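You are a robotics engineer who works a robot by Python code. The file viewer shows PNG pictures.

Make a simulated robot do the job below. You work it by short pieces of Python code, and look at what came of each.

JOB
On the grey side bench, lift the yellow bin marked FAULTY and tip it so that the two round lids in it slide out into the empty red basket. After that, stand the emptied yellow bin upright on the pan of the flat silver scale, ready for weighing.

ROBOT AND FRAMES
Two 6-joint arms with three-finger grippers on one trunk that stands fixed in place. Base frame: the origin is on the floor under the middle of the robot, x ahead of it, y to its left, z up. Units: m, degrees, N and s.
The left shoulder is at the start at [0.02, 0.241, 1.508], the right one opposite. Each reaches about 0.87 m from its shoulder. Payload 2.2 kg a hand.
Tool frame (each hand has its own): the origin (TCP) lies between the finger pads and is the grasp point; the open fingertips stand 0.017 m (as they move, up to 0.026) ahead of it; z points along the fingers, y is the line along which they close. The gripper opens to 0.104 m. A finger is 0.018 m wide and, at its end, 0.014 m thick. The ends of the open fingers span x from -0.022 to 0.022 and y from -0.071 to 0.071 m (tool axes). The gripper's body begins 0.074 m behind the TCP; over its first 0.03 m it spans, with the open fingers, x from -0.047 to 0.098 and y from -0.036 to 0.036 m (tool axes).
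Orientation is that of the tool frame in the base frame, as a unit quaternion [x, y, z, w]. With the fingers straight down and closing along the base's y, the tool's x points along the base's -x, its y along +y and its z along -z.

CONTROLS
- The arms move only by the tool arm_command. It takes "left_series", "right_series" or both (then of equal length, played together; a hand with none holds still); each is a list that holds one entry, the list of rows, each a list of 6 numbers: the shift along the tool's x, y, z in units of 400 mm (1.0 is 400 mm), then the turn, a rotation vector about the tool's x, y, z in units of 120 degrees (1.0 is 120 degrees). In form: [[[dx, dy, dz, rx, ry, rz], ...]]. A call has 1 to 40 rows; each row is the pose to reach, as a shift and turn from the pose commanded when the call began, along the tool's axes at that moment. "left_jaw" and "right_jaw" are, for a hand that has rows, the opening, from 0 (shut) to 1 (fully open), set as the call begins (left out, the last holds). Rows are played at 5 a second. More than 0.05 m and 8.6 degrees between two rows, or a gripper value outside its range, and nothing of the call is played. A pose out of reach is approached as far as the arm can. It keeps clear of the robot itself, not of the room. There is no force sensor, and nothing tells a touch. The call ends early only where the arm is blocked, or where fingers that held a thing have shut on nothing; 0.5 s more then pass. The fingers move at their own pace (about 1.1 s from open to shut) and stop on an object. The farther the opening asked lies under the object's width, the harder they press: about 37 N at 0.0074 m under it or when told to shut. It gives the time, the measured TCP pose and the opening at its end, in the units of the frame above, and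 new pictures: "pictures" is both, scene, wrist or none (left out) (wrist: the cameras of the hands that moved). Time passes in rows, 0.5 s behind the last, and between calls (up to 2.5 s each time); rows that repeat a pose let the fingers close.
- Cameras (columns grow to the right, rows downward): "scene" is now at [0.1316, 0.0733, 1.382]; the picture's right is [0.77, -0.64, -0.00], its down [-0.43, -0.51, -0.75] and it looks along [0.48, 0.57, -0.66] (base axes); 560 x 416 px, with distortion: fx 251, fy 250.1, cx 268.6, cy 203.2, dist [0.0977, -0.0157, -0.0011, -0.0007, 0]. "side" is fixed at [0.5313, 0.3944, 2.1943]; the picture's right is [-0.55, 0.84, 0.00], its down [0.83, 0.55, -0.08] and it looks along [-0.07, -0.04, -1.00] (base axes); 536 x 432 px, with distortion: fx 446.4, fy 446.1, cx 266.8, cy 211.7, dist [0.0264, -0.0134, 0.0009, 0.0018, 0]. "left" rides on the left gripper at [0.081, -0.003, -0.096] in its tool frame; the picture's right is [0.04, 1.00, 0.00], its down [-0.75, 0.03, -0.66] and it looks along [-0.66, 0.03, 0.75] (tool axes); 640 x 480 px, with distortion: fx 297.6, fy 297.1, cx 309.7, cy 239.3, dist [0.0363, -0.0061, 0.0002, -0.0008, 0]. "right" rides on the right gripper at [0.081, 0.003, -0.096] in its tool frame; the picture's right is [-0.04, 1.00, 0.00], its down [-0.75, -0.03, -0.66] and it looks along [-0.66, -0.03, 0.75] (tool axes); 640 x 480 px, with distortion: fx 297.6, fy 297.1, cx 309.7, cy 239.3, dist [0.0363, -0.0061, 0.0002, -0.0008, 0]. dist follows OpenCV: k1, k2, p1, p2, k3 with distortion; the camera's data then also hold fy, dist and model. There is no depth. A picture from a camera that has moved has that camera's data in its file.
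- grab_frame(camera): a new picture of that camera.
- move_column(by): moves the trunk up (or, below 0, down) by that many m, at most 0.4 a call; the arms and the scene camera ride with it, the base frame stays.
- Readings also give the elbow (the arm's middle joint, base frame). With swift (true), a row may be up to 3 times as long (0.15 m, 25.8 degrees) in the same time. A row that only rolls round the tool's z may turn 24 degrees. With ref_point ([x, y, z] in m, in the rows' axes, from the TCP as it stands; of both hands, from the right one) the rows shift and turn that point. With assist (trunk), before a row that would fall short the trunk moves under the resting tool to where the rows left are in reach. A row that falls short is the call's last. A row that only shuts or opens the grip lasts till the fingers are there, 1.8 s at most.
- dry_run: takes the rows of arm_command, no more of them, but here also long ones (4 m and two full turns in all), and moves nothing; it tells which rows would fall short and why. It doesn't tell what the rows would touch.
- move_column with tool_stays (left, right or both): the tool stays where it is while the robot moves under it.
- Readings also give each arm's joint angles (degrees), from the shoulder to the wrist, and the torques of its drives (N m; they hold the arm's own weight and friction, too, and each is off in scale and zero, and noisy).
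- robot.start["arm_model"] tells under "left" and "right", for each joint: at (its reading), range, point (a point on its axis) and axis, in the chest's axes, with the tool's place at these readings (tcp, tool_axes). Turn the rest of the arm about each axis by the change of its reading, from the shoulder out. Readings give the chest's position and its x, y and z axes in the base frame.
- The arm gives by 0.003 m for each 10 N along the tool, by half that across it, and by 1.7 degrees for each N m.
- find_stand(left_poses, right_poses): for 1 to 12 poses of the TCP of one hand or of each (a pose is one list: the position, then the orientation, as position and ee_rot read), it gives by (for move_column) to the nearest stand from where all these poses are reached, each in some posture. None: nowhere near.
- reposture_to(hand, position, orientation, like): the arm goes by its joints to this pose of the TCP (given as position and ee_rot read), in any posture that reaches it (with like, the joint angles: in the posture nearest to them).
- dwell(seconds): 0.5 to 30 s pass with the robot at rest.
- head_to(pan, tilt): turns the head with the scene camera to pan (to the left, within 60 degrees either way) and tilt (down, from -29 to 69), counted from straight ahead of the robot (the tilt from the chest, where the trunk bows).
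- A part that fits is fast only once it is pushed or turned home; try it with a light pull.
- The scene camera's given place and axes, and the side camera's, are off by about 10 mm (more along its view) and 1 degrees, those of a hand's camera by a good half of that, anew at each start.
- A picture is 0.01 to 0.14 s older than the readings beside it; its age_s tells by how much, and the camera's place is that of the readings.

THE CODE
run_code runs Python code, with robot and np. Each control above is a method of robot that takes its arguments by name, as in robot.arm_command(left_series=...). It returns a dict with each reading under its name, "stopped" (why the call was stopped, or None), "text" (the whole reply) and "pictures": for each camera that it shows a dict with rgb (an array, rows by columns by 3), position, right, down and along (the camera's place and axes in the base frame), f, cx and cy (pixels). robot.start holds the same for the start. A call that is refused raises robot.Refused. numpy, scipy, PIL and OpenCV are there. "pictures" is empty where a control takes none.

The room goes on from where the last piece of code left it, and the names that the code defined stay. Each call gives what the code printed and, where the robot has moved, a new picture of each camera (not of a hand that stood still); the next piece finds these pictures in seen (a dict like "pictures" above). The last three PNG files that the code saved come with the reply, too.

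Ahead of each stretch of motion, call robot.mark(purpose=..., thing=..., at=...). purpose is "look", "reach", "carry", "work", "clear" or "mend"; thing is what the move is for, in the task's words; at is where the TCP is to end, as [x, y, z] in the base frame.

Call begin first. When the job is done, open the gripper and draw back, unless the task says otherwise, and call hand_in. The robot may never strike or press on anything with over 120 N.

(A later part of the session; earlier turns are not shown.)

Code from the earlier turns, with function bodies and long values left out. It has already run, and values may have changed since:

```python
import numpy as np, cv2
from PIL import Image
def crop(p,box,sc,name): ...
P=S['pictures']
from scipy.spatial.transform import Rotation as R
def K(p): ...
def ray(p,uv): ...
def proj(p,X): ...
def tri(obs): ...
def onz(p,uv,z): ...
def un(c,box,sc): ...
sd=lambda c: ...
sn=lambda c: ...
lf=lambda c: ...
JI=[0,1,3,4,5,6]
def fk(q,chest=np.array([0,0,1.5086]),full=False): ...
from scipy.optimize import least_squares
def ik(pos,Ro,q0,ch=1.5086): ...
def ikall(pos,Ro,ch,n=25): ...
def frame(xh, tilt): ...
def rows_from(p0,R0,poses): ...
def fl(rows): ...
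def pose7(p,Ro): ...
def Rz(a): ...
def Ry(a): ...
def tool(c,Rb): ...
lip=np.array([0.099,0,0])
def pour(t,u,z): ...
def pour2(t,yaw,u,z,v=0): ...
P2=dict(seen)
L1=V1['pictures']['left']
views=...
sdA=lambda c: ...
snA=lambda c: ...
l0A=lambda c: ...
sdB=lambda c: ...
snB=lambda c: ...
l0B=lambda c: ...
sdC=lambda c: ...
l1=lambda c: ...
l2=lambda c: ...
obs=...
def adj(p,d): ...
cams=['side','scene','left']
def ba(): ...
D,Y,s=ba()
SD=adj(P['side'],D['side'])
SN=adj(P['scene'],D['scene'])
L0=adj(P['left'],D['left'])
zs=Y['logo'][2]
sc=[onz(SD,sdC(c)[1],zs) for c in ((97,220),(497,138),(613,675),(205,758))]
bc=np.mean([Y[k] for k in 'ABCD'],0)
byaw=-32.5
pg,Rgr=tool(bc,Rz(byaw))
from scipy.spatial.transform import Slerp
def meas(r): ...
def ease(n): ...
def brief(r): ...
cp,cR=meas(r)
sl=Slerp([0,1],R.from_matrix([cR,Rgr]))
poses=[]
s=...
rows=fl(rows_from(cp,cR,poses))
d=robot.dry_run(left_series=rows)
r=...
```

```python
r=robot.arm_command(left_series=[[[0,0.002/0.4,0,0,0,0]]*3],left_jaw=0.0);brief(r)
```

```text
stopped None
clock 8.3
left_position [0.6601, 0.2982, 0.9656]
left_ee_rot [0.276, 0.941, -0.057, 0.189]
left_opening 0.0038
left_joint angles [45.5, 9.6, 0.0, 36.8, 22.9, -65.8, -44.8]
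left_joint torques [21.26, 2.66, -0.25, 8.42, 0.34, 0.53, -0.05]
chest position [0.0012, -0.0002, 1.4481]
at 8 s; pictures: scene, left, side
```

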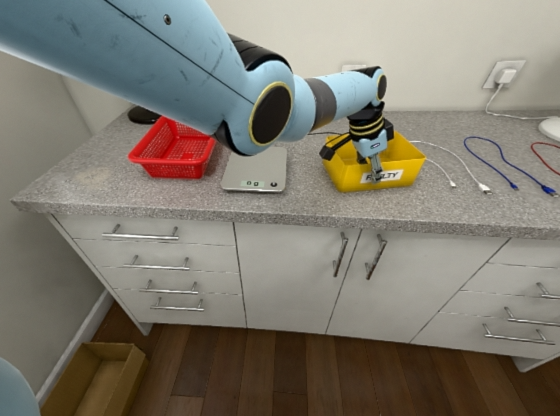

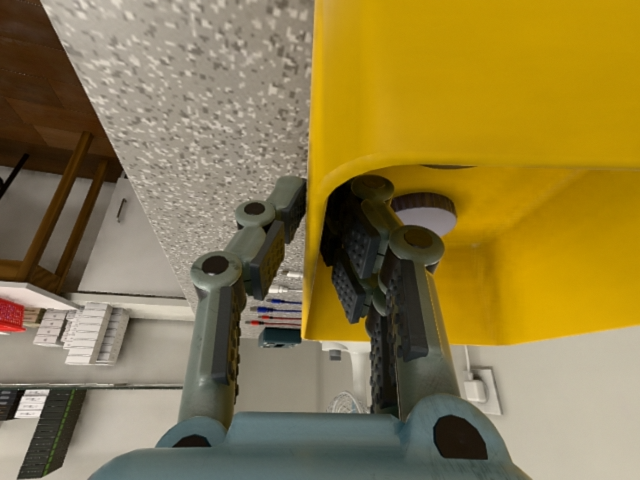

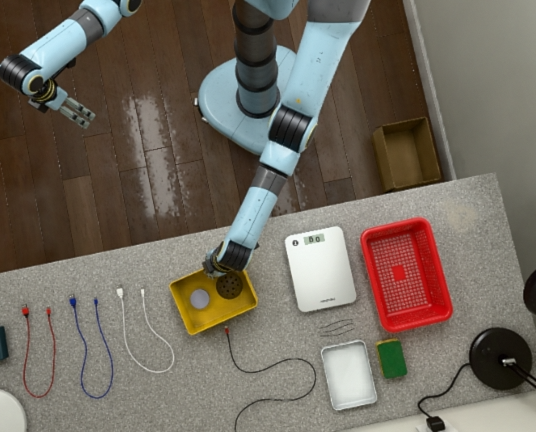

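```python
Pg=dict(seen);rg=r
cp,cR=meas(r)
tg=Rz(byaw).T@(cp-bc);Rg=Rz(byaw).T@cR;print(tg)
kc=np.array([0.3825,0.7515,0.985]);kyaw=-43;e1=Rz(kyaw)[:,0];e2=Rz(kyaw)[:,1]
CH=1.4481
qm=np.array([r['left_joint angles'][i] for i in JI]);print(fk(qm,np.array([0,0,CH]))[0]-cp)
def binpose(u,v,z,yaw,t):
    Rb=Rz(yaw)@Ry(t);L=kc+e1*u+e2*v;L=np.array([L[0],L[1],z]);return L-Rb@lip,Rb
for t,u,z in ((30,.13,1.08),(45,.05,1.065),(60,-.015,1.048),(75,-.035,1.028),(90,-.035,1.01),(110,-.035,1.0),(135,-.03,1.0)):
    for yaw in (-48,-54,-60,-66):
        o=[]
        for v in (0,0.025):
            q,e=ik(*tool(*binpose(u,v,z,yaw,t)),np.array([20,45,75,60-t,-100,-70.]),CH);o.append((q.round(0),round(e,3)))
        print(t,yaw,*o)
```

```text
[-0.0209 -0.0729 -0.0245]
[-0.0012  0.0008  0.0022]
30 -48 (array([  9.,  68.,  71.,  60., -95., -66.]), np.float64(0.0)) (array([ 20.,  63.,  62.,  50., -99., -73.]), np.float64(0.0))
30 -54 (array([ 13.,  67.,  68.,  57., -96., -75.]), np.float64(0.0)) (array([ 24.,  61.,  58.,  46., -98., -83.]), np.float64(0.0))
30 -60 (array([ 17.,  65.,  64.,  53., -96., -85.]), np.float64(0.0)) (array([ 29.,  60.,  53.,  42., -97., -92.]), np.float64(0.0))
30 -66 (array([ 22.,  63.,  59.,  49., -95., -94.]), np.float64(0.0)) (array([  34.,   58.,   47.,   38.,  -95., -102.]), np.float64(0.0))
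45 -48 (array([  3.,  73.,  73.,  53., -98., -65.]), np.float64(0.0)) (array([  16.,   66.,   64.,   40., -101.,  -74.]), np.float64(0.0))
45 -54 (array([  3.,  73.,  72.,  52., -95., -72.]), np.float64(0.0)) (array([ 16.,  66.,  63.,  39., -98., -81.]), np.float64(0.0))
45 -60 (array([  4.,  73.,  70.,  51., -92., -79.]), np.float64(0.0)) (array([ 17.,  66.,  61.,  38., -95., -88.]), np.float64(0.0))
45 -66 (array([  5.,  72.,  68.,  50., -90., -87.]), np.float64(0.0)) (array([ 19.,  65.,  59.,  37., -92., -96.]), np.float64(0.0))
60 -48 (array([   2.,   71.,   73.,   38., -103.,  -67.]), np.float64(0.0)) (array([  14.,   64.,   65.,   25., -104.,  -76.]), np.float64(0.0))
60 -54 (array([ -3.,  74.,  74.,  41., -97., -69.]), np.float64(0.0)) (array([ 10.,  66.,  66.,  28., -99., -79.]), np.float64(0.0))
60 -60 (array([ -7.,  77.,  75.,  44., -91., -72.]), np.float64(0.0)) (array([  7.,  69.,  67.,  31., -94., -83.]), np.float64(0.0))
60 -66 (array([-13.,  81.,  75.,  48., -84., -74.]), np.float64(0.0)) (array([  5.,  70.,  67.,  33., -89., -86.]), np.float64(0.0))
75 -48 (array([  10.,   59.,   72.,    9., -112.,  -73.]), np.float64(0.0)) (array([  18.,   55.,   64.,    1., -108.,  -79.]), np.float64(0.0))
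75 -54 (array([   5.,   62.,   76.,   13., -107.,  -74.]), np.float64(0.0)) (array([  13.,   58.,   67.,    5., -104.,  -80.]), np.float64(0.0))
75 -60 (array([  -1.,   66.,   78.,   17., -102.,  -74.]), np.float64(0.0)) (array([   8.,   61.,   71.,    9., -100.,  -81.]), np.float64(0.0))
75 -66 (array([ -7.,  71.,  81.,  22., -95., -73.]), np.float64(0.0)) (array([  3.,  65.,  73.,  13., -94., -81.]), np.float64(0.0))
90 -48 (array([  18.,   46.,   66.,  -22., -114.,  -80.]), np.float64(0.0)) (array([  25.,   44.,   57.,  -26., -108.,  -82.]), np.float64(0.0))
90 -54 (array([  12.,   49.,   72.,  -18., -111.,  -81.]), np.float64(0.0)) (array([  19.,   47.,   64.,  -23., -106.,  -83.]), np.float64(0.0))
90 -60 (array([   6.,   52.,   77.,  -14., -108.,  -81.]), np.float64(0.0)) (array([  13.,   49.,   69.,  -18., -103.,  -84.]), np.float64(0.0))
90 -66 (array([   1.,   55.,   81.,  -10., -104.,  -79.]), np.float64(0.0)) (array([  7.,  53.,  74., -14., -99., -83.]), np.float64(0.0))
110 -48 (array([  27.,   33.,   49.,  -54., -110.,  -80.]), np.float64(0.0)) (array([  35.,   33.,   36.,  -57., -104.,  -76.]), np.float64(0.0))
110 -54 (array([  19.,   35.,   59.,  -52., -108.,  -82.]), np.float64(0.0)) (array([  26.,   34.,   49.,  -54., -104.,  -80.]), np.float64(0.0))
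110 -60 (array([  13.,   37.,   67.,  -49., -106.,  -83.]), np.float64(0.0)) (array([  19.,   36.,   58.,  -51., -102.,  -82.]), np.float64(0.0))
110 -66 (array([   7.,   39.,   73.,  -46., -103.,  -83.]), np.float64(0.0)) (array([ 12.,  39.,  66., -48., -99., -83.]), np.float64(0.0))
135 -48 (array([  42.,   24.,   11.,  -81., -109.,  -62.]), np.float64(0.021)) (array([  43.,   25.,   11.,  -81., -105.,  -63.]), np.float64(0.034))
135 -54 (array([  40.,   24.,   11.,  -83., -107.,  -59.]), np.float64(0.005)) (array([  41.,   25.,   11.,  -83., -103.,  -60.]), np.float64(0.018))
135 -60 (array([  26.,   25.,   34.,  -82., -105.,  -68.]), np.float64(0.0)) (array([  39.,   25.,   11.,  -85., -101.,  -57.]), np.float64(0.003))
135 -66 (array([  17.,   27.,   47.,  -82., -102.,  -71.]), np.float64(0.0)) (array([  24.,   27.,   35.,  -83., -100.,  -66.]), np.float64(0.0))
at 8 s; pictures: none, as the robot has not moved
```

```python
from scipy.interpolate import PchipInterpolator
L00=bc+Rz(byaw)@lip;u0=(L00-kc)@e1;v0=(L00-kc)@e2;print(u0,v0)
binpts=np.array([[x,y,z] for x in np.linspace(-.099,.099,9) for y in np.linspace(-.075,.075,7) for z in (0,-.043,-.086)])
handpts=np.array([[x,y,z] for x,z in ((-.047,-.074),(-.06,-.11),(-.06,-.14),(-.06,-.17),(-.045,-.212),(-.03,-.25),(.098,-.074),(.11,-.1)) for y in (-.04,0,.04)])
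def clear(W):
    u=(W-kc)@e1;v=(W-kc)@e2
    du=np.maximum(np.abs(u)-.10,0);dv=np.maximum(np.abs(v)-.142,0);dz=W[:,2]-.985
    db=np.where((du==0)&(dv==0),dz,np.sqrt(du**2+dv**2+np.maximum(dz,0)**2))
    return round(float(db.min()),3),round(float(W[:,2].min()),3)
def check(prm,q,p0=None,R0=None):
    out=[]
    for w in prm:
        c,Rb=binpose(*w);p,Ro=tool(c,Rb);q,e=ik(p,Ro,q,CH)
        st=(round(float(np.linalg.norm(p-p0)),3),round(float(np.degrees(R.from_matrix(R0.T@Ro).magnitude())),1)) if p0 is not None else ''
        p0,R0=p,Ro;out.append((p,Ro))
        print(np.round(w,3),q.round(0),round(e,3),'bin',clear(c+binpts@Rb.T),'hand',clear(p+handpts@Ro.T),st)
    return out,q
T=[0,5,10,15,21,27]
W=np.array([[u0,v0,bc[2],byaw,0],[u0-.012,v0-.004,1.06,byaw-1,0],[.45,-.03,1.10,-39,4],[.27,-.005,1.10,-46,18],[.07,.018,1.072,-52,40],[-.02,.02,1.048,-54,60]])
prmA=PchipInterpolator(np.r_[-1,T,28],np.vstack([W[0],W,W[-1]]))(np.arange(1,28))
posA,qA=check(prmA,qm,cp,cR)
T2=[0,4,8,13,20]
W2=np.array([W[-1],[-.033,.02,1.03,-55,74],[-.035,.02,1.01,-58,91],[-.033,.018,1.001,-63,112],[-.028,.012,1.001,-68,135]])
prmB=PchipInterpolator(np.r_[-1,T2,21],np.vstack([W2[0],W2,W2[-1]]))(np.arange(1,21))
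print();posB,qB=check(prmB,qA,*posA[-1])
print(robot.dry_run(left_series=fl(rows_from(cp,cR,posA+posB[1::2])))['text'])
```

```text
0.6168138722538117 -0.04863434977703417
[  0.616  -0.049   0.996 -32.55    0.   ] [ 46.  10.  37.  23. -67. -45.] 0.0 bin (0.308, 0.91) hand (0.269, 1.001) (0.006, 0.0)
[  0.615  -0.05    1.01  -32.69    0.   ] [ 44.  10.  42.  23. -70. -43.] 0.0 bin (0.307, 0.924) hand (0.269, 1.016) (0.014, 0.1)
[  0.612  -0.051   1.028 -32.904   0.   ] [ 43.  10.  48.  23. -74. -42.] 0.0 bin (0.304, 0.942) hand (0.271, 1.034) (0.018, 0.2)
[  0.609  -0.052   1.046 -33.179   0.   ] [ 42.  11.  52.  23. -78. -41.] 0.0 bin (0.301, 0.96) hand (0.272, 1.052) (0.019, 0.3)
[  0.605  -0.053   1.06  -33.5     0.   ] [ 42.  12.  56.  24. -81. -41.] 0.0 bin (0.297, 0.974) hand (0.273, 1.066) (0.015, 0.3)
[  0.591  -0.051   1.071 -34.091   0.217] [ 40.  13.  60.  25. -84. -41.] 0.0 bin (0.284, 0.985) hand (0.264, 1.077) (0.019, 0.6)
[  0.563  -0.047   1.081 -35.088   0.811] [ 38.  17.  65.  28. -87. -41.] 0.0 bin (0.256, 0.995) hand (0.245, 1.09) (0.033, 1.2)
[  0.526  -0.041   1.091 -36.339   1.696] [ 36.  22.  69.  33. -91. -42.] 0.0 bin (0.22, 1.005) hand (0.221, 1.104) (0.041, 1.5)
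[  0.487  -0.035   1.097 -37.694   2.788] [ 33.  27.  73.  38. -93. -43.] 0.0 bin (0.182, 1.012) hand (0.2, 1.115) (0.044, 1.7)
[  0.45  -0.03   1.1  -39.     4.  ] [ 31.  32.  75.  43. -95. -45.] 0.0 bin (0.148, 1.014) hand (0.179, 1.122) (0.04, 1.8)
[  0.416  -0.025   1.1   -40.329   5.746] [ 29.  37.  75.  46. -96. -47.] 0.0 bin (0.117, 1.014) hand (0.165, 1.13) (0.038, 2.2)
[  0.379  -0.02    1.1   -41.788   8.306] [ 27.  41.  75.  49. -97. -50.] 0.0 bin (0.091, 1.015) hand (0.161, 1.14) (0.04, 2.9)
[  0.342  -0.015   1.1   -43.283  11.392] [ 26.  46.  75.  51. -99. -53.] 0.0 bin (0.076, 1.016) hand (0.168, 1.153) (0.041, 3.4)
[  0.306  -0.01    1.1   -44.719  14.719] [  25.   50.   74.   53. -100.  -56.] 0.0 bin (0.077, 1.017) hand (0.181, 1.166) (0.04, 3.6)
[  0.27   -0.005   1.1   -46.     18.   ] [  24.   53.   73.   53. -101.  -59.] 0.0 bin (0.075, 1.018) hand (0.194, 1.179) (0.038, 3.5)
[  0.234  -0.      1.099 -47.189  21.341] [  22.   57.   72.   54. -101.  -63.] 0.0 bin (0.067, 1.018) hand (0.206, 1.191) (0.037, 3.5)
[  0.197   0.005   1.095 -48.376  24.963] [  21.   60.   70.   53. -101.  -66.] 0.0 bin (0.052, 1.017) hand (0.211, 1.195) (0.038, 3.8)
[  0.16    0.009   1.089 -49.504  28.753] [  19.   62.   68.   52. -100.  -70.] 0.0 bin (0.03, 1.014) hand (0.209, 1.194) (0.037, 4.0)
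[  0.125   0.013   1.083 -50.521  32.598] [ 17.  65.  66.  51. -99. -73.] 0.0 bin (0.026, 1.011) hand (0.207, 1.192) (0.034, 4.0)
[  0.094   0.016   1.077 -51.371  36.385] [ 16.  66.  65.  49. -99. -76.] 0.0 bin (0.023, 1.008) hand (0.204, 1.189) (0.029, 3.9)
[  0.07    0.018   1.072 -52.     40.   ] [ 14.  67.  65.  47. -98. -77.] 0.0 bin (0.021, 1.006) hand (0.202, 1.187) (0.022, 3.7)
[  0.049   0.019   1.067 -52.495  43.907] [ 12.  68.  65.  45. -98. -77.] 0.0 bin (0.02, 1.005) hand (0.2, 1.185) (0.018, 3.9)
[  0.028   0.019   1.062 -52.963  48.289] [ 11.  69.  66.  41. -98. -78.] 0.0 bin (0.02, 1.005) hand (0.196, 1.181) (0.016, 4.4)
[  0.009   0.019   1.057 -53.375  52.619] [  9.  69.  66.  38. -98. -77.] 0.0 bin (0.02, 1.005) hand (0.193, 1.178) (0.014, 4.3)
[ -0.006   0.02    1.052 -53.704  56.367] [  8.  69.  67.  35. -98. -77.] 0.0 bin (0.02, 1.005) hand (0.189, 1.174) (0.01, 3.8)
[ -0.016   0.02    1.049 -53.921  59.004] [  7.  69.  67.  32. -98. -77.] 0.0 bin (0.02, 1.005) hand (0.186, 1.171) (0.007, 2.6)
[ -0.02    0.02    1.048 -54.     60.   ] [  7.  69.  68.  31. -98. -77.] 0.0 bin (0.02, 1.005) hand (0.185, 1.17) (0.002, 1.0)

[ -0.022   0.02    1.046 -54.086  61.468] [  7.  68.  68.  29. -99. -77.] 0.0 bin (0.02, 1.005) hand (0.183, 1.168) (0.001, 1.5)
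[ -0.026   0.02    1.041 -54.312  65.081] [   8.   66.   69.   24. -101.  -77.] 0.0 bin (0.02, 1.005) hand (0.178, 1.163) (0.002, 3.6)
[ -0.03    0.02    1.035 -54.633  69.653] [   9.   63.   69.   16. -102.  -78.] 0.0 bin (0.021, 1.006) hand (0.17, 1.155) (0.003, 4.6)
[ -0.033   0.02    1.03  -55.     74.   ] [  11.   60.   70.    9. -104.  -79.] 0.0 bin (0.021, 1.006) hand (0.163, 1.148) (0.005, 4.4)
[ -0.034   0.02    1.025 -55.52   78.023] [  12.   57.   70.    1. -105.  -80.] 0.0 bin (0.022, 1.007) hand (0.155, 1.14) (0.007, 4.1)
[ -0.034   0.02    1.019 -56.261  82.306] [  13.   54.   70.   -6. -105.  -81.] 0.0 bin (0.022, 1.007) hand (0.146, 1.131) (0.007, 4.3)
[ -0.035   0.02    1.014 -57.122  86.687] [  13.   51.   69.  -14. -105.  -82.] 0.0 bin (0.024, 1.009) hand (0.137, 1.122) (0.008, 4.5)
[ -0.035   0.02    1.01  -58.     91.   ] [  14.   48.   69.  -21. -105.  -83.] 0.0 bin (0.025, 1.01) hand (0.129, 1.114) (0.008, 4.4)
[ -0.035   0.02    1.007 -58.931  95.295] [  14.   46.   68.  -28. -105.  -84.] 0.0 bin (0.022, 1.007) hand (0.12, 1.105) (0.008, 4.4)
[ -0.035   0.02    1.005 -59.97   99.653] [  14.   43.   67.  -34. -104.  -84.] 0.0 bin (0.02, 1.005) hand (0.109, 1.094) (0.009, 4.5)
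[ -0.034   0.019   1.003 -61.044 103.964] [  14.   41.   66.  -41. -103.  -84.] 0.0 bin (0.018, 1.003) hand (0.098, 1.083) (0.009, 4.4)
[ -0.034   0.019   1.002 -62.078 108.116] [  14.   38.   65.  -47. -102.  -83.] 0.0 bin (0.017, 1.002) hand (0.087, 1.072) (0.008, 4.3)
[ -0.033   0.018   1.001 -63.    112.   ] [  14.   36.   63.  -52. -101.  -83.] 0.0 bin (0.016, 1.001) hand (0.078, 1.063) (0.008, 4.0)
[ -0.032   0.017   1.001 -63.895 116.001] [  15.   35.   61.  -58. -101.  -81.] 0.0 bin (0.016, 1.001) hand (0.067, 1.05) (0.008, 4.1)
[ -0.031   0.016   1.001 -64.85  120.348] [  15.   33.   59.  -64. -100.  -80.] 0.0 bin (0.016, 1.001) hand (0.054, 1.035) (0.009, 4.4)
[ -0.031   0.015   1.001 -65.792 124.689] [  15.   31.   56.  -69. -100.  -78.] 0.0 bin (0.016, 1.001) hand (0.041, 1.02) (0.009, 4.4)
[ -0.03    0.014   1.001 -66.65  128.675] [  16.   29.   53.  -74. -100.  -75.] 0.0 bin (0.016, 1.001) hand (0.029, 1.006) (0.009, 4.1)
[ -0.029   0.013   1.001 -67.352 131.955] [  17.   28.   49.  -78. -100.  -73.] 0.0 bin (0.016, 1.001) hand (0.019, 0.994) (0.007, 3.4)
[ -0.028   0.012   1.001 -67.826 134.181] [  17.   27.   47.  -81. -100.  -71.] 0.0 bin (0.016, 1.001) hand (0.012, 0.985) (0.005, 2.3)
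[ -0.028   0.012   1.001 -68.    135.   ] [  18.   27.   46.  -82. -100.  -70.] 0.0 bin (0.016, 1.001) hand (0.01, 0.981) (0.002, 0.8)
every row is in reach
at 8 s; pictures: scene, side
```

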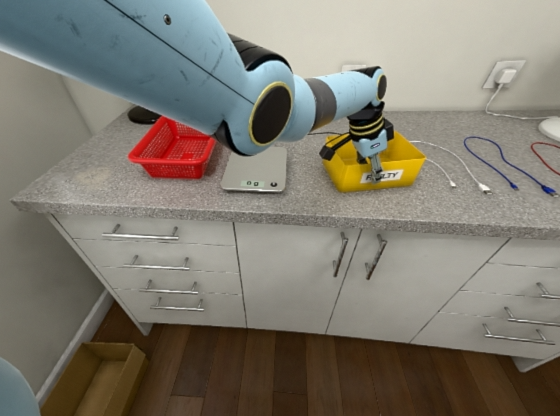

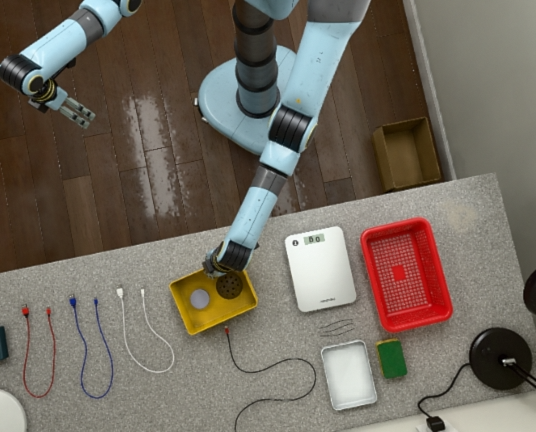

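```python
crop(P['scene'],(20,0,200,150),7,'a.png')
crop(P2['side'],(436,250,536,410),7,'b.png')
```

```text
at 8 s; pictures: a.png, b.png
```

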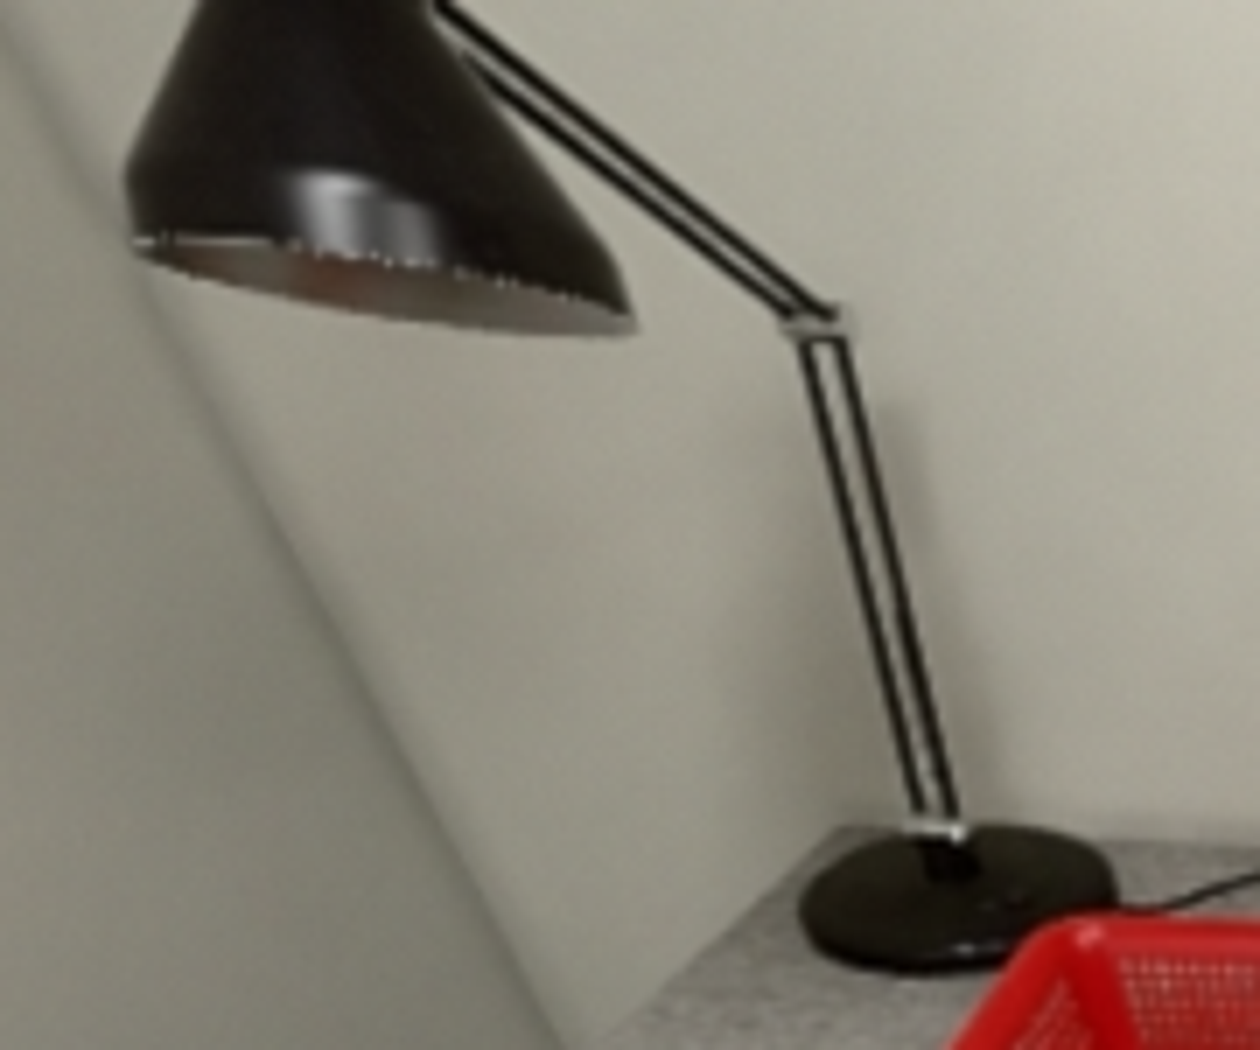

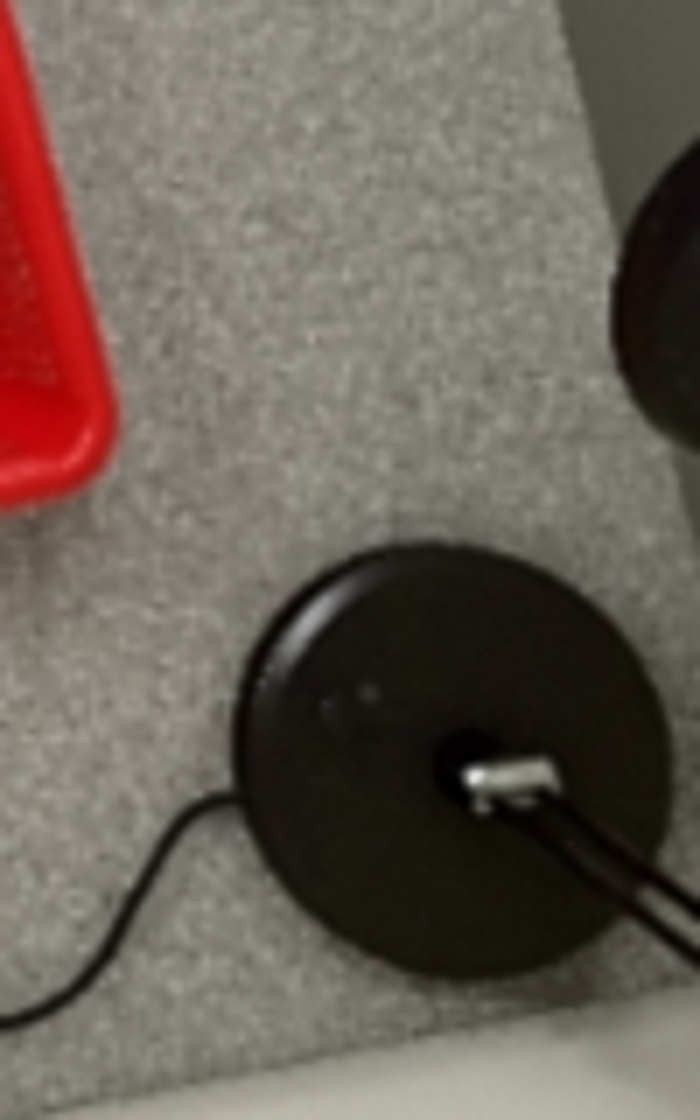

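```python
def uvz(p):p=np.atleast_2d(p);return np.stack([(p-kc)@e1,(p-kc)@e2,p[:,2]],1).round(3)
a=lambda c:un(c,(20,0),7);b=lambda c:un(c,(436,250),7)
for c in ((612,315),(625,380),(660,428),(630,230)):
    Pp,e=tri([(SN,a((638,325))),(SD,b(c))]);print(c,Pp,uvz(Pp),e)
Pb,e=tri([(SN,a((940,828))),(SD,b((512,778)))]);print('base',uvz(Pb),e)
# shade centre in the lamp's plane
o,d=ray(SN,a((385,287)))
for dist in (0.85,0.9,0.95):
    print(dist,uvz(o+d*dist),uvz(o+ray(SN,a((638,325)))[1]*dist),uvz(o+ray(SN,a((132,245)))[1]*dist),proj(SD,o+ray(SN,a((638,325)))[1]*dist))
for w in list(prmA[18:])+list(prmB[:8]):
    c,Rb=binpose(*w);print(round(w[4]),'B rim',uvz(c+Rb@[-.099,.075,0]),'B bot',uvz(c+Rb@[-.099,.075,-.086]),'A bot',uvz(c+Rb@[-.099,-.075,-.086]),'A rim',uvz(c+Rb@[-.099,-.075,0]))
```

```text
(612, 315) [0.3196 0.9052 1.2351] [[-0.151  0.07   1.235]] [0.0062, 0.0062]
(625, 380) [0.3284 0.9233 1.23  ] [[-0.157  0.089  1.23 ]] [0.0014, 0.0014]
(660, 428) [0.3334 0.9418 1.2264] [[-0.166  0.106  1.226]] [0.0006, 0.0006]
(630, 230) [0.3063 0.8882 1.2424] [[-0.149  0.048  1.242]] [0.0161, 0.0161]
base [[-0.215  0.292  0.958]] [0.0008, 0.0008]
0.85 [[-0.196  0.026  1.249]] [[-0.138  0.06   1.235]] [[-0.244 -0.007  1.262]] [[513.5536 292.9889]]
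0.9 [[-0.224  0.066  1.241]] [[-0.163  0.102  1.227]] [[-0.275  0.031  1.255]] [[528.1862 309.6019]]
0.95 [[-0.252  0.107  1.233]] [[-0.188  0.145  1.218]] [[-0.306  0.07   1.248]] [[542.6774 326.0521]]
33 B rim [[-0.031  0.11   1.19 ]] B bot [[-0.077  0.116  1.117]] A bot [[-0.096 -0.033  1.117]] A rim [[-0.05  -0.039  1.19 ]]
36 B rim [[-0.052  0.114  1.195]] B bot [[-0.103  0.121  1.125]] A bot [[-0.125 -0.027  1.125]] A rim [[-0.074 -0.035  1.195]]
40 B rim [[-0.068  0.116  1.199]] B bot [[-0.123  0.124  1.133]] A bot [[-0.146 -0.024  1.133]] A rim [[-0.092 -0.032  1.199]]
44 B rim [[-0.079  0.116  1.205]] B bot [[-0.138  0.126  1.143]] A bot [[-0.163 -0.022  1.143]] A rim [[-0.104 -0.032  1.205]]
48 B rim [[-0.089  0.116  1.21 ]] B bot [[-0.152  0.127  1.153]] A bot [[-0.178 -0.021  1.153]] A rim [[-0.114 -0.032  1.21 ]]
53 B rim [[-0.095  0.115  1.214]] B bot [[-0.162  0.127  1.162]] A bot [[-0.189 -0.02   1.162]] A rim [[-0.122 -0.033  1.214]]
56 B rim [[-0.1    0.114  1.217]] B bot [[-0.17   0.127  1.17 ]] A bot [[-0.198 -0.02   1.17 ]] A rim [[-0.128 -0.034  1.217]]
59 B rim [[-0.102  0.113  1.219]] B bot [[-0.175  0.127  1.175]] A bot [[-0.203 -0.02   1.175]] A rim [[-0.131 -0.034  1.219]]
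60 B rim [[-0.103  0.113  1.219]] B bot [[-0.176  0.127  1.176]] A bot [[-0.205 -0.021  1.176]] A rim [[-0.131 -0.035  1.219]]
61 B rim [[-0.1    0.112  1.22 ]] B bot [[-0.174  0.126  1.179]] A bot [[-0.203 -0.021  1.179]] A rim [[-0.129 -0.035  1.22 ]]
65 B rim [[-0.093  0.11   1.221]] B bot [[-0.17   0.125  1.185]] A bot [[-0.199 -0.022  1.185]] A rim [[-0.123 -0.037  1.221]]
70 B rim [[-0.083  0.107  1.221]] B bot [[-0.162  0.124  1.191]] A bot [[-0.192 -0.023  1.191]] A rim [[-0.113 -0.04   1.221]]
74 B rim [[-0.071  0.105  1.22 ]] B bot [[-0.152  0.122  1.197]] A bot [[-0.183 -0.025  1.197]] A rim [[-0.102 -0.042  1.22 ]]
78 B rim [[-0.058  0.102  1.218]] B bot [[-0.14   0.12   1.201]] A bot [[-0.172 -0.026  1.201]] A rim [[-0.09  -0.044  1.218]]
82 B rim [[-0.043  0.099  1.215]] B bot [[-0.126  0.119  1.204]] A bot [[-0.16  -0.027  1.204]] A rim [[-0.077 -0.047  1.215]]
87 B rim [[-0.028  0.096  1.211]] B bot [[-0.111  0.116  1.206]] A bot [[-0.148 -0.029  1.206]] A rim [[-0.064 -0.05   1.211]]
91 B rim [[-0.012  0.092  1.208]] B bot [[-0.095  0.114  1.209]] A bot [[-0.134 -0.031  1.209]] A rim [[-0.051 -0.053  1.208]]
at 8 s; pictures: none, as the robot has not moved
```

```python
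Wl=np.array([u0-.02,v0-.002,1.07,byaw-1,0])
prm=[W[0]+(Wl-W[0])*np.array([s**3,s**3,s,s**3,s]) for s in ease(6)]
poses=[tool(*binpose(*w)) for w in prm]
robot.mark(purpose="carry",thing="yellow bin marked FAULTY",at=[float(x) for x in poses[-1][0]])
r=robot.arm_command(left_series=fl(rows_from(cp,cR,poses)));brief(r)
cp,cR=poses[-1];print(cp,R.from_matrix(cR).as_quat())
```

```text
stopped stopped in row 6 (left hand): the held thing left the tool; the commanded pose is now the measured one
clock 10.1
left_position [0.6442, 0.3127, 1.0448]
left_ee_rot [0.282, 0.939, -0.059, 0.19]
left_opening 0.0
left_joint angles [40.6, 12.8, 0.0, 59.2, 24.6, -82.8, -39.6]
left_joint torques [21.12, 3.23, -0.18, 8.33, 0.38, 0.52, -0.11]
chest position [0.001, -0.0003, 1.4481]
[0.6442 0.3128 1.0455] [ 0.2841  0.9383 -0.0586  0.1884]
at 10 s; pictures: scene, left, side
```

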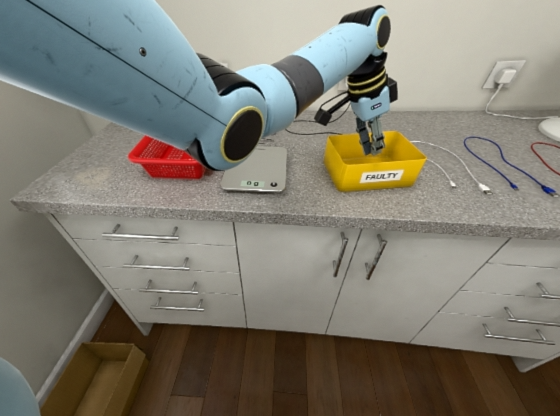

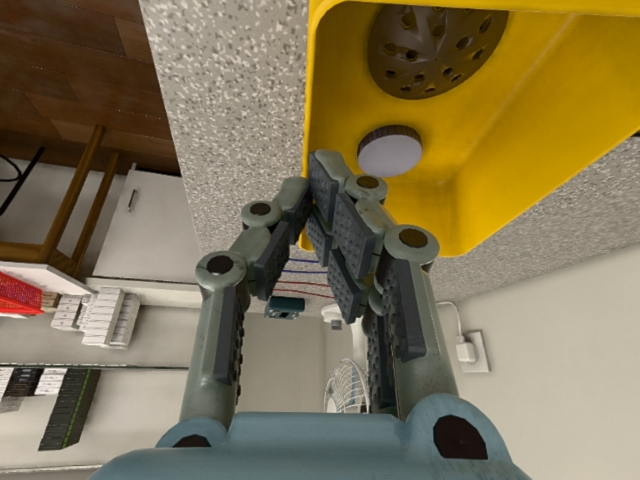

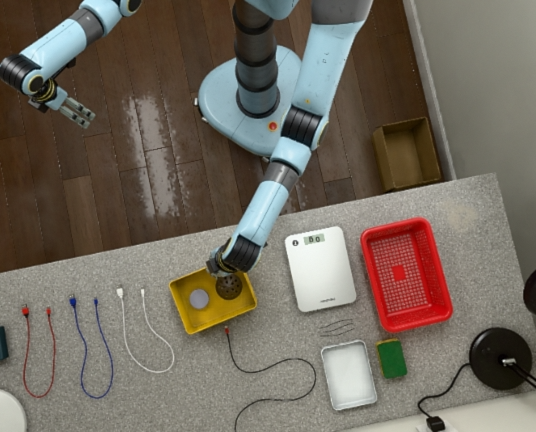

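```python
P3=dict(seen)
crop(P3['left'],(180,130,480,430),4,'a.png')
crop(Pg['left'],(180,130,480,430),4,'b.png')
A_=Image.fromarray(P3['scene']['rgb']).crop((305,70,435,200)).resize((780,780),Image.BICUBIC)
B_=Image.fromarray(Pg['scene']['rgb']).crop((305,70,435,200)).resize((780,780),Image.BICUBIC)
Image.fromarray(np.hstack([np.array(A_),np.array(B_)])).save('c.png')
print(r['text']);print(rg['text'])
```

```text
clock: 10.1
left_position: [0.6442, 0.3127, 1.0448]
left_ee_rot: [0.282, 0.939, -0.059, 0.19]
left_opening: 0.0
left_joint angles: [40.6, 12.8, 0.0, 59.2, 24.6, -82.8, -39.6]
left_joint torques: [21.12, 3.23, -0.18, 8.33, 0.38, 0.52, -0.11]
left_elbow: [0.2606, 0.3139, 1.2159]
right_position: [0.516, -0.241, 1.057]
right_ee_rot: [0.0, 1.0, 0.0, 0.0]
right_opening: 0.1039
right_joint angles: [29.4, 0.0, 0.0, 85.5, 0.0, -114.9, 0.0]
right_joint torques: [23.41, -1.17, 1.43, 9.11, -0.08, 0.05, -0.36]
right_elbow: [0.2157, -0.2429, 1.1646]
left joints allow a turn about the tool's z of: [130.0, -210.0]
trunk travel left (down, up): [-0.64, 0.102]
chest position: [0.001, -0.0003, 1.4481]
chest axes: [[1.0, 0.0, -0.0025], [0.0, 1.0, 0.0], [0.0025, 0.0, 1.0]]
head pan, tilt: [50.1, 41.5]
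stopped in row 6 (left hand): the held thing left the tool; the commanded pose is now the measured one
clock: 8.3
left_position: [0.6601, 0.2982, 0.9656]
left_ee_rot: [0.276, 0.941, -0.057, 0.189]
left_opening: 0.0038
left_joint angles: [45.5, 9.6, 0.0, 36.8, 22.9, -65.8, -44.8]
left_joint torques: [21.26, 2.66, -0.25, 8.42, 0.34, 0.53, -0.05]
left_elbow: [0.2835, 0.2987, 1.2335]
right_position: [0.5161, -0.241, 1.0569]
right_ee_rot: [0.0, 1.0, 0.0, 0.0]
right_opening: 0.1039
right_joint angles: [29.4, 0.0, 0.0, 85.5, 0.0, -114.9, 0.0]
right_joint torques: [23.43, -0.96, 1.51, 9.28, -0.06, 0.06, -0.38]
right_elbow: [0.2157, -0.2429, 1.1646]
left joints allow a turn about the tool's z of: [120.0, -210.0]
trunk travel left (down, up): [-0.64, 0.102]
chest position: [0.0012, -0.0002, 1.4481]
chest axes: [[1.0, 0.0, -0.0026], [0.0, 1.0, -0.0001], [0.0026, 0.0001, 1.0]]
head pan, tilt: [50.1, 41.5]
at 10 s; pictures: a.png, b.png, c.png
```

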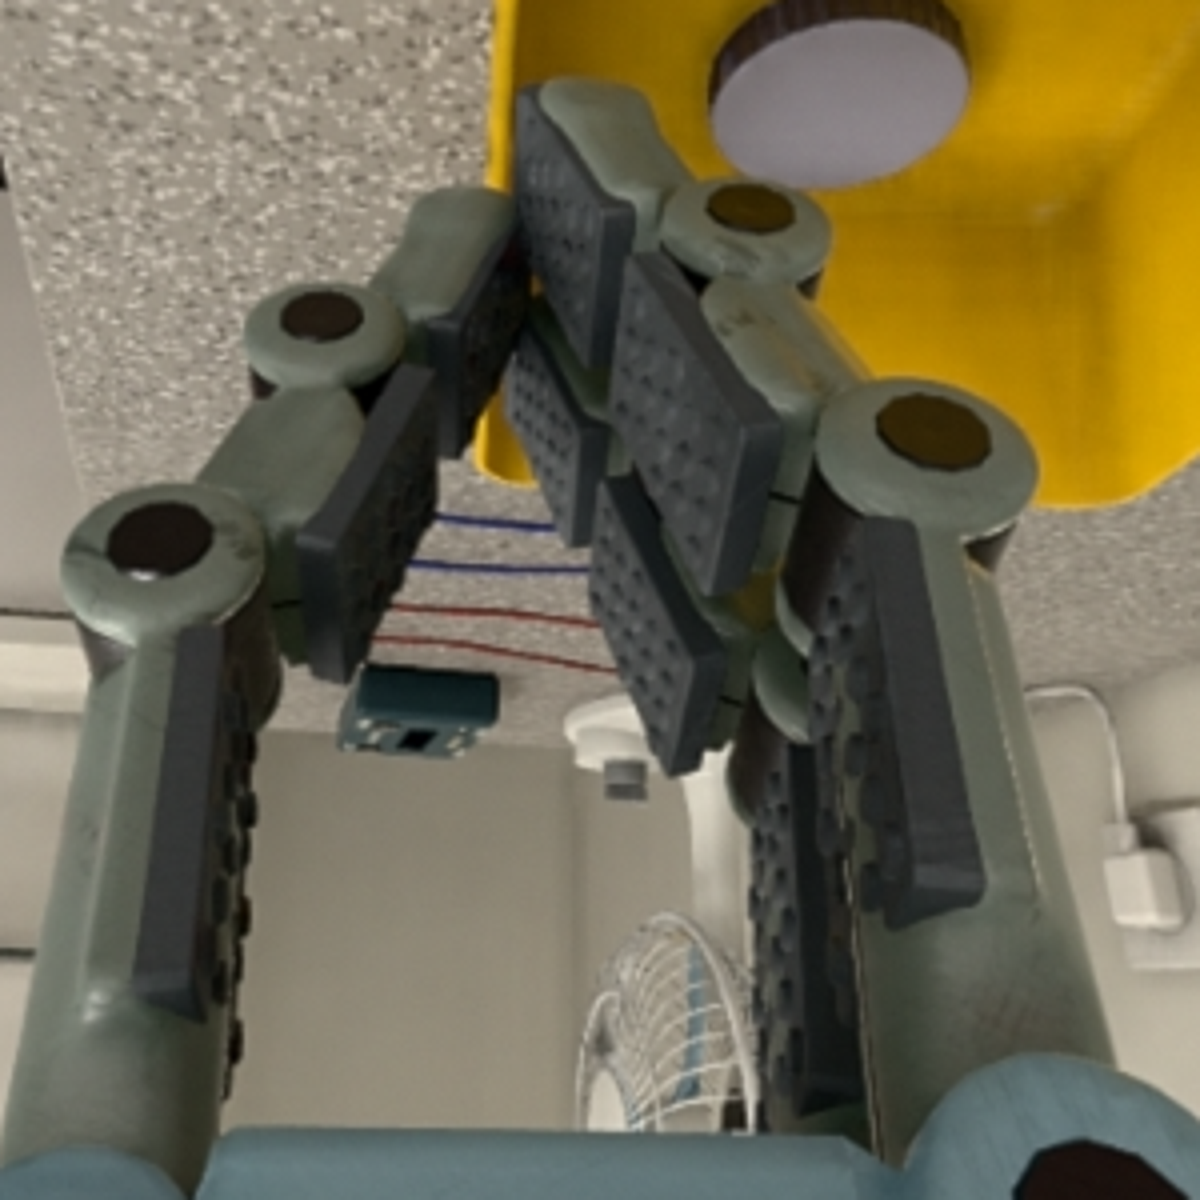

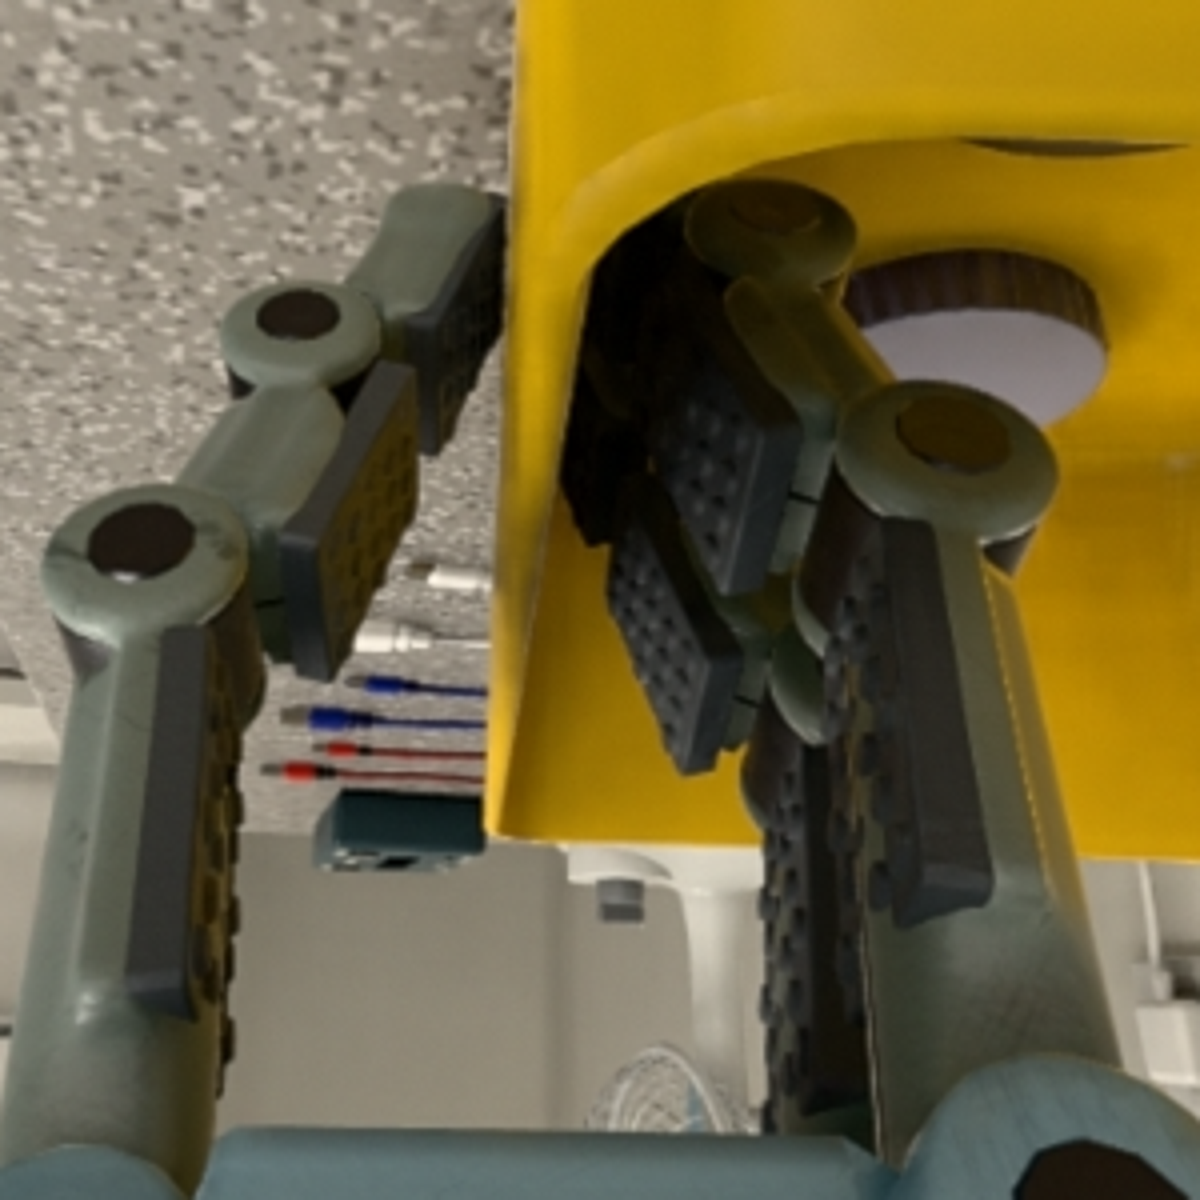

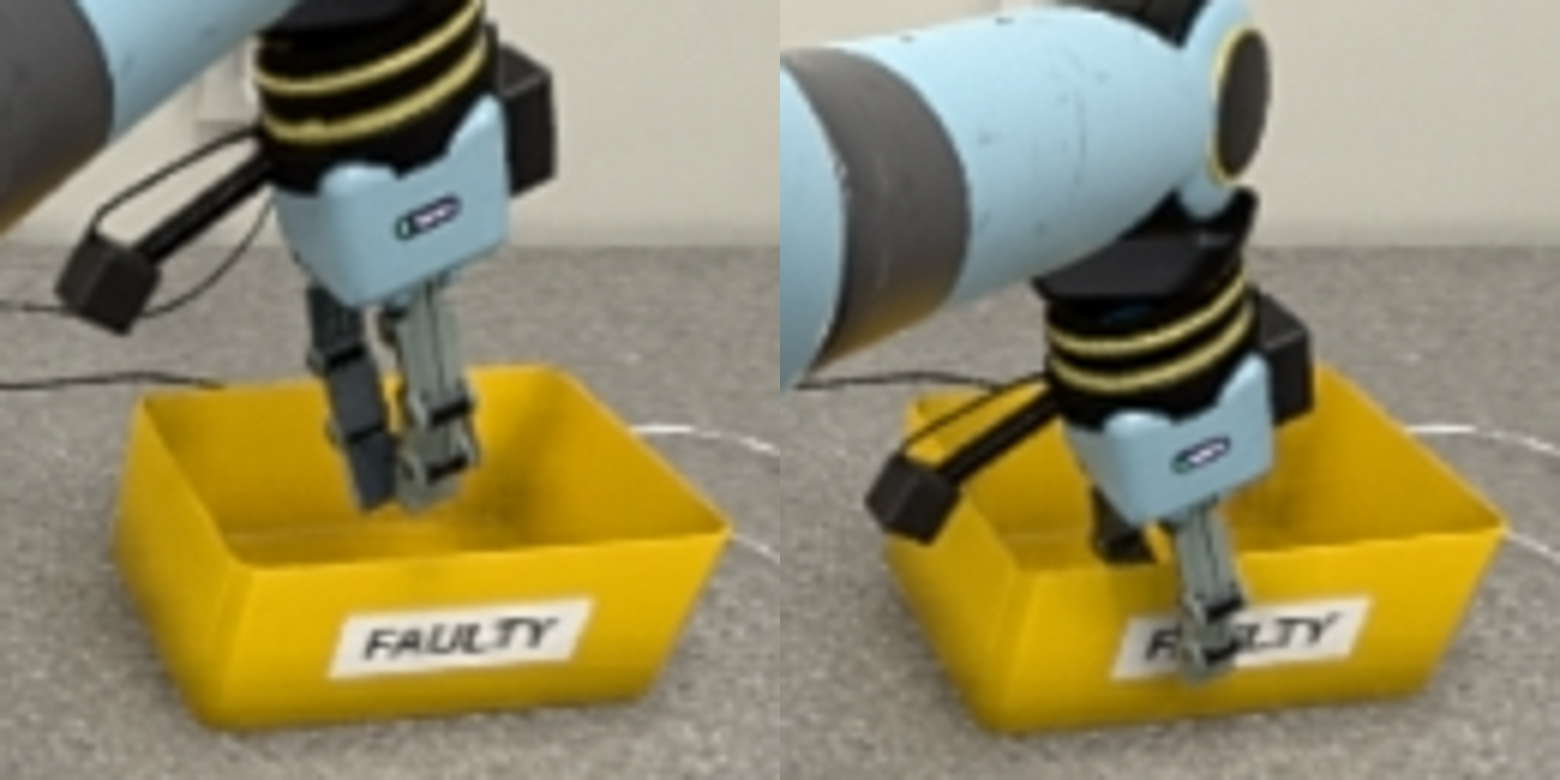

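```python
def ortho(p,z,half=(0.13,0.10),res=0.0004,c=None,yaw=None):
    c=bc if c is None else c;yaw=byaw if yaw is None else yaw
    xs=np.arange(-half[0],half[0],res);ys=np.arange(half[1],-half[1],-res);gx,gy=np.meshgrid(xs,ys)
    Wp=np.stack([gx.ravel(),gy.ravel(),0*gx.ravel()],1)@Rz(yaw).T+[c[0],c[1],z]
    uv=proj(p,Wp).astype(np.float32);uv[((Wp-p['position'])@p['along'])<0.01]=-1
    return cv2.remap(p['rgb'],uv[:,0].reshape(gx.shape),uv[:,1].reshape(gx.shape),cv2.INTER_CUBIC)
def grid(im,step=50):
    im=im.copy();im[::step,:]=(im[::step,:]*0.5+np.array([0,127,127])).astype(np.uint8);im[:,25::step]=(im[:,25::step]*0.5+np.array([0,127,127])).astype(np.uint8);return im
La=adj(P2['left'],D['left']);Lb=adj(P3['left'],D['left'])
Image.fromarray(np.vstack([np.hstack([grid(ortho(La,z)),grid(ortho(Lb,z))]) for z in (0.99,0.918)])).save('a.png')
Image.fromarray(np.vstack([np.hstack([grid(ortho(adj(x['side'],D['side']),.99)) for x in xx]) for xx in ((P,P2),(Pg,P3))])).save('b.png')
print([ (k,v['age_s']) for k,v in Pg.items()])
```

```text
[('scene', 0.025), ('right', 0.031), ('left', 0.022), ('side', 0.099)]
at 10 s; pictures: a.png, b.png
```

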